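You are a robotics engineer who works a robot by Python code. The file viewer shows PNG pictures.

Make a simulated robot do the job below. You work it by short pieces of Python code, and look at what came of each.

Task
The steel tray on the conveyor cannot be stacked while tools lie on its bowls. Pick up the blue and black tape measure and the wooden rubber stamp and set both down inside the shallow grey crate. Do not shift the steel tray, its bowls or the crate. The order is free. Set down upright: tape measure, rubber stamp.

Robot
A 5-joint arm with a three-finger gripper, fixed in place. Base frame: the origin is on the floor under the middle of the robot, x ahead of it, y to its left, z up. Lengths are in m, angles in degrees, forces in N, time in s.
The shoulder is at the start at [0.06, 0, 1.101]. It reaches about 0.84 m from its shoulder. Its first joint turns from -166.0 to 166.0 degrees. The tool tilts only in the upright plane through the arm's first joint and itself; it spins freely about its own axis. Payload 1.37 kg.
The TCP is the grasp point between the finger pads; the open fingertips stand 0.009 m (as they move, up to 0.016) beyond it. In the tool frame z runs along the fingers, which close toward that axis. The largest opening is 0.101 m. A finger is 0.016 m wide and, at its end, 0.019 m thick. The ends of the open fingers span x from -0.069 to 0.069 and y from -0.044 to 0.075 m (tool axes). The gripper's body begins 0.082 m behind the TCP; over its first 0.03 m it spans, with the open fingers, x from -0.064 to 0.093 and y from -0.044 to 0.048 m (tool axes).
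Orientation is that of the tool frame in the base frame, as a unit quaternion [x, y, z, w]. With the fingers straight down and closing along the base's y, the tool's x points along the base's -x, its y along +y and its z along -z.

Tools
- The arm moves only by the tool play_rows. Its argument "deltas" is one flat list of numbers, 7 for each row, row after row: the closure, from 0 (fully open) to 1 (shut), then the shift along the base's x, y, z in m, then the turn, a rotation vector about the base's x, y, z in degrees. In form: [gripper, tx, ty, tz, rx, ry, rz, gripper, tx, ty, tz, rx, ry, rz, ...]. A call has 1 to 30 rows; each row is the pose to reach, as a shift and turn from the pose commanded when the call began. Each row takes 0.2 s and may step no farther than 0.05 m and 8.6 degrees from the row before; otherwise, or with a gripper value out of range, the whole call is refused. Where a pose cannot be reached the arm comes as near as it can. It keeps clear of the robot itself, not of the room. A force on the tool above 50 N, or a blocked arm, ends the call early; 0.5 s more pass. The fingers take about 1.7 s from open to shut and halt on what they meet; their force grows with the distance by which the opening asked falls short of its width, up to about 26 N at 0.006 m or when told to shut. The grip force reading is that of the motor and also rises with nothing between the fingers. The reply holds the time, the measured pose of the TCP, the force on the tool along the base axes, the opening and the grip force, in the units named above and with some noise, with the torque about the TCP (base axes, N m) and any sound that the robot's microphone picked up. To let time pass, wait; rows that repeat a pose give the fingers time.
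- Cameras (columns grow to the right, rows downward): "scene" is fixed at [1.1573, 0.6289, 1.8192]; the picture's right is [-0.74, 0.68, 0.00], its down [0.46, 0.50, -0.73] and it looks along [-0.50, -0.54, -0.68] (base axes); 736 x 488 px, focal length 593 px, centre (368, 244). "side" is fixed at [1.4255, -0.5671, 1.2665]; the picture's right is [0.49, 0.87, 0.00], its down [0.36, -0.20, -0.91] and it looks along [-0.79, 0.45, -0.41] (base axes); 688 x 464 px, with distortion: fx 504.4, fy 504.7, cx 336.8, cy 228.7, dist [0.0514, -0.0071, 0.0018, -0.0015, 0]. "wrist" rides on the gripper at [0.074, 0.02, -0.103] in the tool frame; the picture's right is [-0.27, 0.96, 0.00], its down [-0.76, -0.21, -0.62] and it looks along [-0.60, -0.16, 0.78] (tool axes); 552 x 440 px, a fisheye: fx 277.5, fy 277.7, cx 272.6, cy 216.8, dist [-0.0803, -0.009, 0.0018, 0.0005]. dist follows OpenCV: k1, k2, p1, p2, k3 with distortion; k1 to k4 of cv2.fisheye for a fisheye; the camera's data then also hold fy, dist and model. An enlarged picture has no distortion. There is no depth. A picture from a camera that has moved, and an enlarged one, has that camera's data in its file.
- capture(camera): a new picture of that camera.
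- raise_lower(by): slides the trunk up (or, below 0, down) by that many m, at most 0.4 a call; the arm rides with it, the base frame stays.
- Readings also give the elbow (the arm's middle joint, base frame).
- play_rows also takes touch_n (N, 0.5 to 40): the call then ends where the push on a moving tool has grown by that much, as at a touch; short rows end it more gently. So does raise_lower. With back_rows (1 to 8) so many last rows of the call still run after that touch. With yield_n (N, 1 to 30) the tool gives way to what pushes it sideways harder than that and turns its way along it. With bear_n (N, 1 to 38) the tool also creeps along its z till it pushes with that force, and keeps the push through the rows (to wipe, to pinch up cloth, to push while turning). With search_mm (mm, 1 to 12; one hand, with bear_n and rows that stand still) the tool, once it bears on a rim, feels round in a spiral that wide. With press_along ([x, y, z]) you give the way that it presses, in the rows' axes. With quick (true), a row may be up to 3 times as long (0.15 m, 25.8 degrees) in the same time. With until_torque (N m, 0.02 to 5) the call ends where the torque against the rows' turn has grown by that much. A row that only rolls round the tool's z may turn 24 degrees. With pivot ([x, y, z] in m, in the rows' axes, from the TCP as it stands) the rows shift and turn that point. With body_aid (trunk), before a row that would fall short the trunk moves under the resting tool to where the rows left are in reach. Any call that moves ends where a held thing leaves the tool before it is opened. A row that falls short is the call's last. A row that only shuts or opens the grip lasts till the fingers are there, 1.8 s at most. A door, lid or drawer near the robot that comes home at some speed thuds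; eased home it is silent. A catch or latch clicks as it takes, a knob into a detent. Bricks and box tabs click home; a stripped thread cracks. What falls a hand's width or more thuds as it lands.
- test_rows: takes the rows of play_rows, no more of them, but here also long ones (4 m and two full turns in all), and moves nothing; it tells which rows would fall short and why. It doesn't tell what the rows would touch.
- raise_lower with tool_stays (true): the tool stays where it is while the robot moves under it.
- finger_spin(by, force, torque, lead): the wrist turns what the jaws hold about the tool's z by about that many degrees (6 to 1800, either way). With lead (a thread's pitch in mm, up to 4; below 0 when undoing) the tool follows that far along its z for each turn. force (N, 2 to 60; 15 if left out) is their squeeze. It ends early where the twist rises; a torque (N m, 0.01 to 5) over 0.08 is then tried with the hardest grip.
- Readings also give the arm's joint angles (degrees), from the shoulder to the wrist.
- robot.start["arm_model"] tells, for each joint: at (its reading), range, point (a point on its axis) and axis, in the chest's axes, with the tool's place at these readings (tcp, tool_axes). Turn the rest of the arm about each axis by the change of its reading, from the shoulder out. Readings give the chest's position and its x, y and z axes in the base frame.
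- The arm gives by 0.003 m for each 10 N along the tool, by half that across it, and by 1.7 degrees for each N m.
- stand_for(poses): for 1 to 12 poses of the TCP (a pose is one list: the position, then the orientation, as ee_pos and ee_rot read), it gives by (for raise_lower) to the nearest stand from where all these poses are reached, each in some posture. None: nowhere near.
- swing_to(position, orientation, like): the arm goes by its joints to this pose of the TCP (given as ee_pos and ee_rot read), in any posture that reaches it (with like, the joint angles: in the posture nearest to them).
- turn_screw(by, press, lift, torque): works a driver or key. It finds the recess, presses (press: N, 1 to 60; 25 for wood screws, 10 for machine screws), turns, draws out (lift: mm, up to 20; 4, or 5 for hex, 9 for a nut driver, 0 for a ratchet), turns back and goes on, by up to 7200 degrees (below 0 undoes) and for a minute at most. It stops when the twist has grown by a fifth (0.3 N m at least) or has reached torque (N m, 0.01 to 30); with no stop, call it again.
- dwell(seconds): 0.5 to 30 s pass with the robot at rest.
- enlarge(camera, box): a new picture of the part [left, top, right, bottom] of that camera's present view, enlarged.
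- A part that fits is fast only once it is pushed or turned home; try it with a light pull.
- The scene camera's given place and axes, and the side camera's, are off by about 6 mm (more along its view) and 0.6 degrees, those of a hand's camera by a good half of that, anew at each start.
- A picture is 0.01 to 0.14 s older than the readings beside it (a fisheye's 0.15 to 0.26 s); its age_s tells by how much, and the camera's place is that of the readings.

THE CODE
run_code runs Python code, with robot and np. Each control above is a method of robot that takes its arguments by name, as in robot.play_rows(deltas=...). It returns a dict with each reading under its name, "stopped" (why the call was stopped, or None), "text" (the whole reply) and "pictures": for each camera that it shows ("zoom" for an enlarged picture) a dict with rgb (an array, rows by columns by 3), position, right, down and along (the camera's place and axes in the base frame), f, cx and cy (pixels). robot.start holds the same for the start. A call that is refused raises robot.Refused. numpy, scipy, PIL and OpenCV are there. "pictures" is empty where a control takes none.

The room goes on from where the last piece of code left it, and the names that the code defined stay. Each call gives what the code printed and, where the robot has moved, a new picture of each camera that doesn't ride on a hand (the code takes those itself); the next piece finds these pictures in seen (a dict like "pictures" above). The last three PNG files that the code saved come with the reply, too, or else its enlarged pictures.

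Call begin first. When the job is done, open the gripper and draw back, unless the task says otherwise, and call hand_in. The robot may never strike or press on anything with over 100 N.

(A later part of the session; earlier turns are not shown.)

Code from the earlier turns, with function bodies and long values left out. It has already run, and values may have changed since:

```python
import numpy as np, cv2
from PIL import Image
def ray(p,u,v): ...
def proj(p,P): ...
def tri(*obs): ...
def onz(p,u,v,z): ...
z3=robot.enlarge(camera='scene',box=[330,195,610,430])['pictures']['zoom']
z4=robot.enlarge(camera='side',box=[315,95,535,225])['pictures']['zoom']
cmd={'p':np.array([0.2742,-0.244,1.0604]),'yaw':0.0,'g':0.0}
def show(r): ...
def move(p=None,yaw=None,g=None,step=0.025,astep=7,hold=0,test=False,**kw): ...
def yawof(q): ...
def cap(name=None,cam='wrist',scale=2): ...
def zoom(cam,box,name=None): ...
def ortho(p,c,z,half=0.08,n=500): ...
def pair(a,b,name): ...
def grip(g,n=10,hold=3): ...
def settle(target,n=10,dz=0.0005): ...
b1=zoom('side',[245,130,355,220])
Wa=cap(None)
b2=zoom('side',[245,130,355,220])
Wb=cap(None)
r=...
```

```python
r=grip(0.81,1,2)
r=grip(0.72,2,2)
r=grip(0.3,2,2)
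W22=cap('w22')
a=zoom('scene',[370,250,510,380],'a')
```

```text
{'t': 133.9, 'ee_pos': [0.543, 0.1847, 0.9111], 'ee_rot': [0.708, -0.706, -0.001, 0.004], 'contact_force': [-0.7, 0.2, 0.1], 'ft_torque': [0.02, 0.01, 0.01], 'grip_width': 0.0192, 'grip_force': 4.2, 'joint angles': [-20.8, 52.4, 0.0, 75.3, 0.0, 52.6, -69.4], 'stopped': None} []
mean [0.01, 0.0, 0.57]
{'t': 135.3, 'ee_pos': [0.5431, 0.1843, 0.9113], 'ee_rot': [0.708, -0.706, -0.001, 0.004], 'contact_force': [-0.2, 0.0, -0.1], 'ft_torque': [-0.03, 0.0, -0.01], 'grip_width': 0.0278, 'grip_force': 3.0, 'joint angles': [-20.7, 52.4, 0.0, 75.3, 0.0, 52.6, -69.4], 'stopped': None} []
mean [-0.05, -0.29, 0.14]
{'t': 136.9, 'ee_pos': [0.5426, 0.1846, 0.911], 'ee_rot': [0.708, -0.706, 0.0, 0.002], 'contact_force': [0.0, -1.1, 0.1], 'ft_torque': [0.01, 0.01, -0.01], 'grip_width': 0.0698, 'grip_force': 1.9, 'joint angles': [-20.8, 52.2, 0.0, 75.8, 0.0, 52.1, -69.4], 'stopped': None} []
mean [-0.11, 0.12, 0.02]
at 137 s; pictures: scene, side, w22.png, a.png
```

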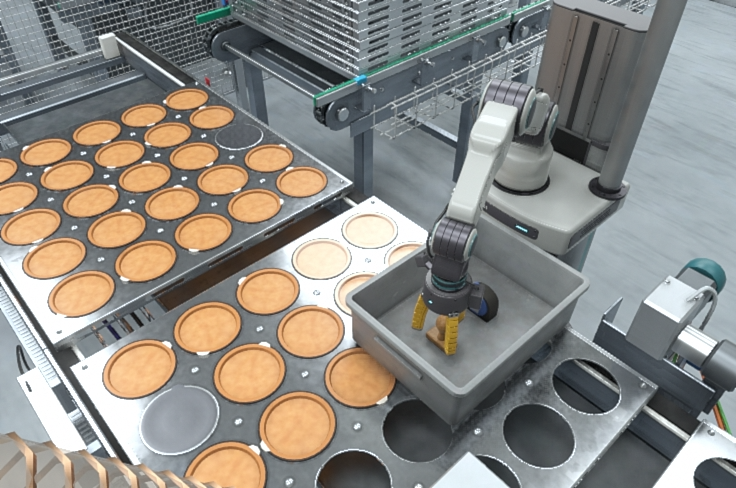

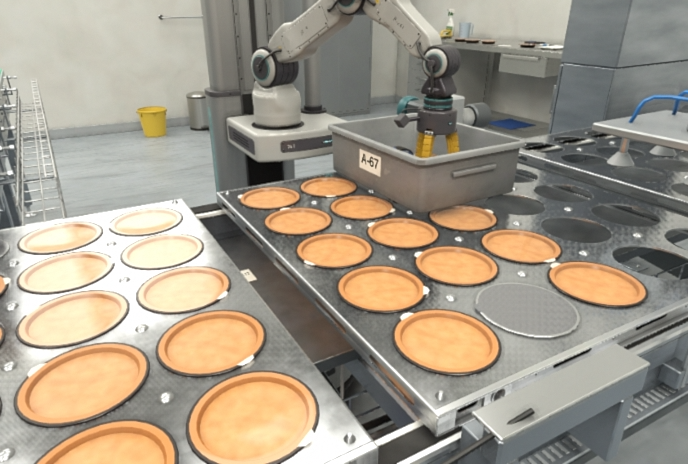

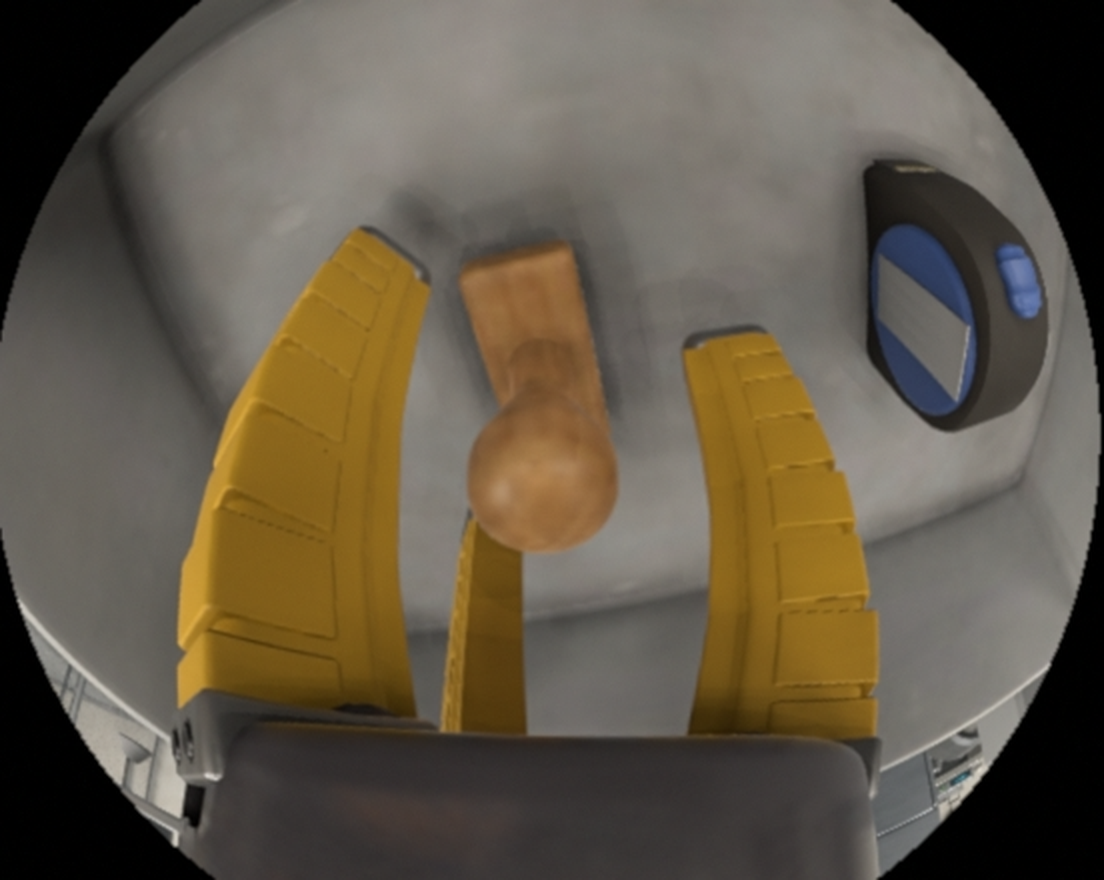

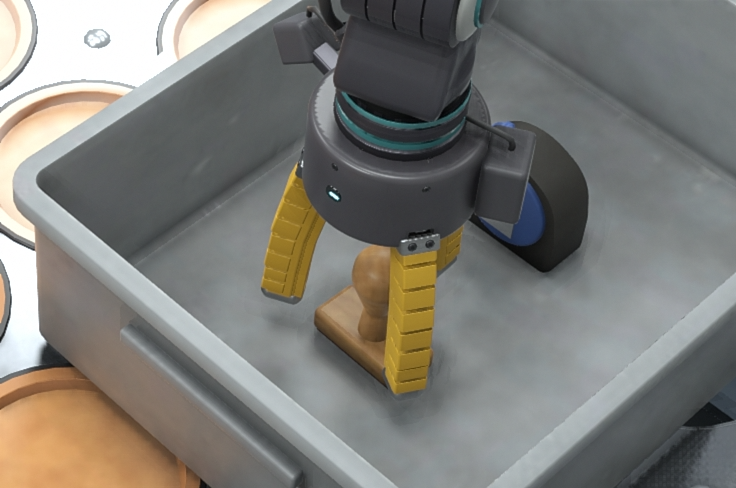

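```python
r=move([cmd['p'][0],cmd['p'][1],0.975],step=0.008)
r=move([cmd['p'][0],cmd['p'][1],1.07],step=0.02,hold=1)
r=move([0.36,-0.2,1.10],step=0.025,hold=2,g=0.0)
r=robot.dwell(seconds=2);show(r)
f3=zoom('scene',[330,195,610,430]);f4=zoom('side',[315,95,535,225])
pair(z3,f3,'cmp1');pair(z4,f4,'cmp2')
zoom('scene',[405,265,515,365],'fin')
```

```text
{'t': 139.0, 'ee_pos': [0.5451, 0.1849, 0.9749], 'ee_rot': [0.708, -0.706, 0.0, 0.002], 'contact_force': [-0.4, 0.5, 1.0], 'ft_torque': [-0.01, 0.0, -0.03], 'grip_width': 0.0698, 'grip_force': 2.1, 'joint angles': [-20.7, 46.9, 0.0, 71.9, 0.0, 61.3, -69.5], 'stopped': None} []
{'t': 140.5, 'ee_pos': [0.5449, 0.1843, 1.0711], 'ee_rot': [0.708, -0.706, 0.0, 0.002], 'contact_force': [-0.2, 0.3, -0.9], 'ft_torque': [0.0, 0.0, -0.02], 'grip_width': 0.0698, 'grip_force': 2.0, 'joint angles': [-20.7, 42.2, 0.0, 60.0, 0.0, 77.8, -69.5], 'stopped': None} []
{'t': 145.3, 'ee_pos': [0.3622, -0.2008, 1.1014], 'ee_rot': [0.708, -0.706, 0.0, -0.001], 'contact_force': [-0.1, 0.1, -0.9], 'ft_torque': [0.0, -0.01, -0.01], 'grip_width': 0.0987, 'grip_force': 0.1, 'joint angles': [33.6, 13.2, 0.0, 103.4, 0.0, 63.5, -123.8], 'stopped': None} []
{'t': 147.3, 'ee_pos': [0.362, -0.2009, 1.1014], 'ee_rot': [0.708, -0.706, 0.0, -0.001], 'contact_force': [0.2, -0.7, 0.6], 'ft_torque': [-0.02, 0.02, 0.0], 'grip_width': 0.0987, 'grip_force': 0.1, 'joint angles': [33.6, 13.2, 0.0, 103.4, 0.0, 63.5, -123.8], 'stopped': None} []
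at 147 s; pictures: scene, side, cmp1.png, cmp2.png, fin.png
```

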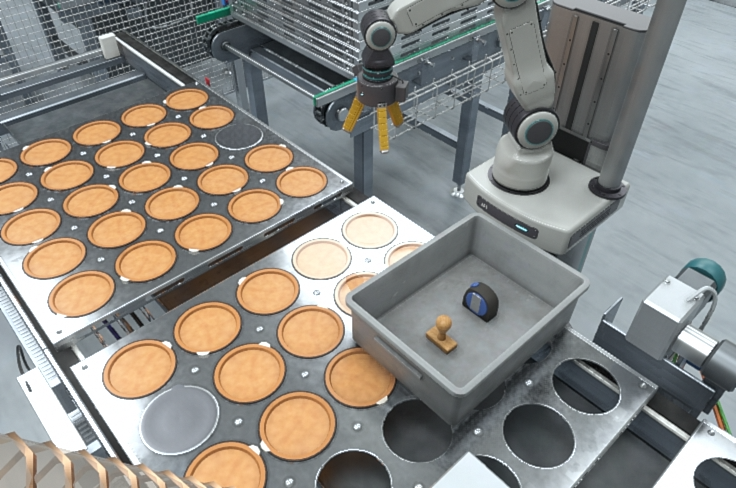

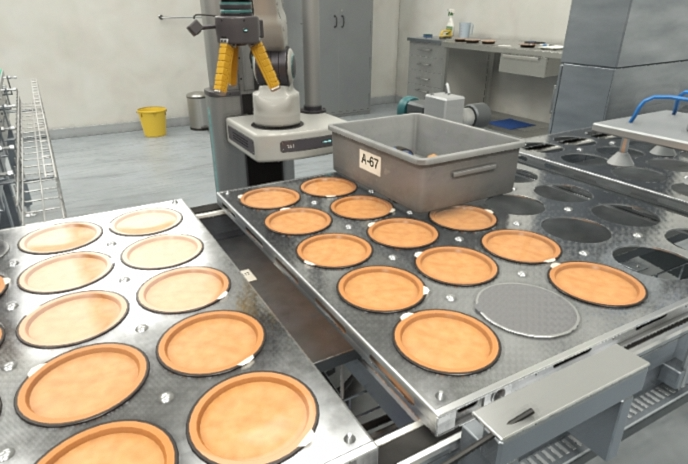

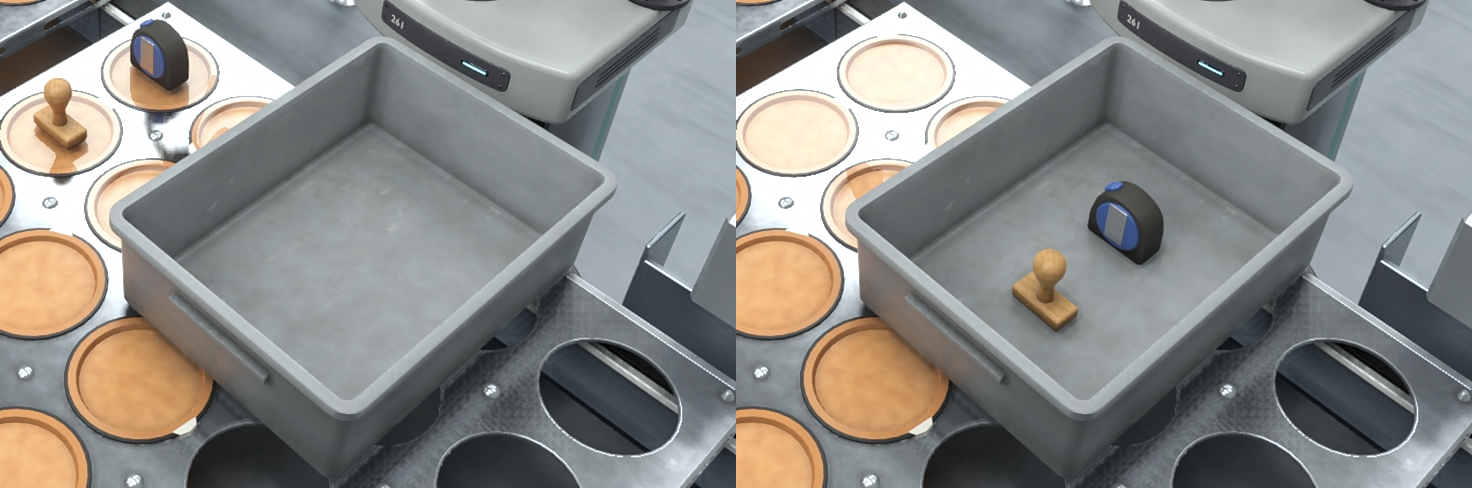

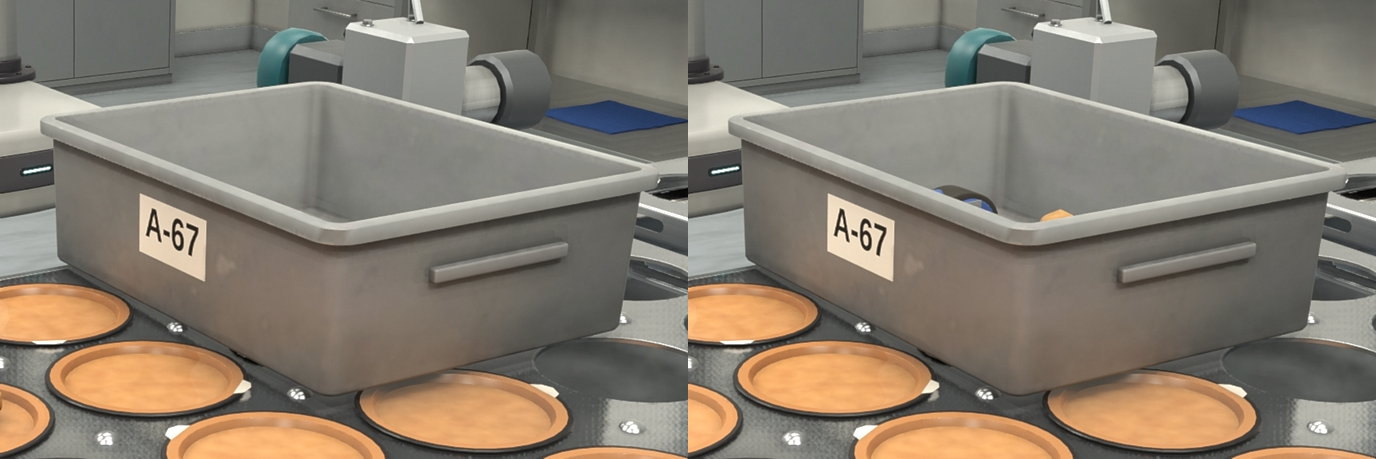

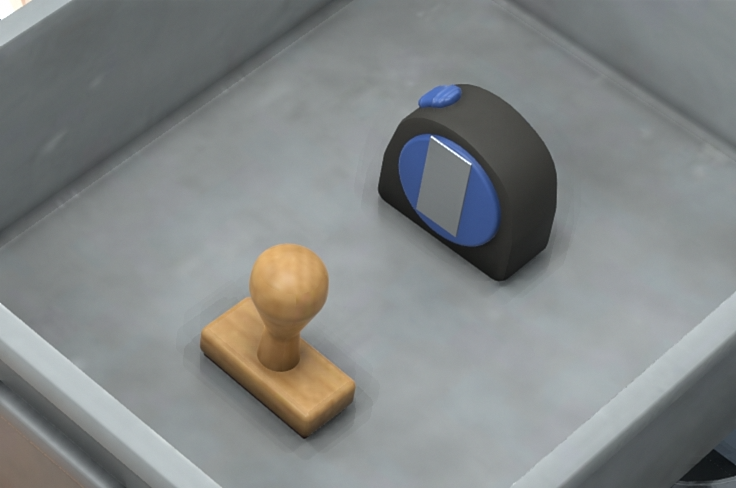

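Request:
hand_in()

```text
Handed in.
```

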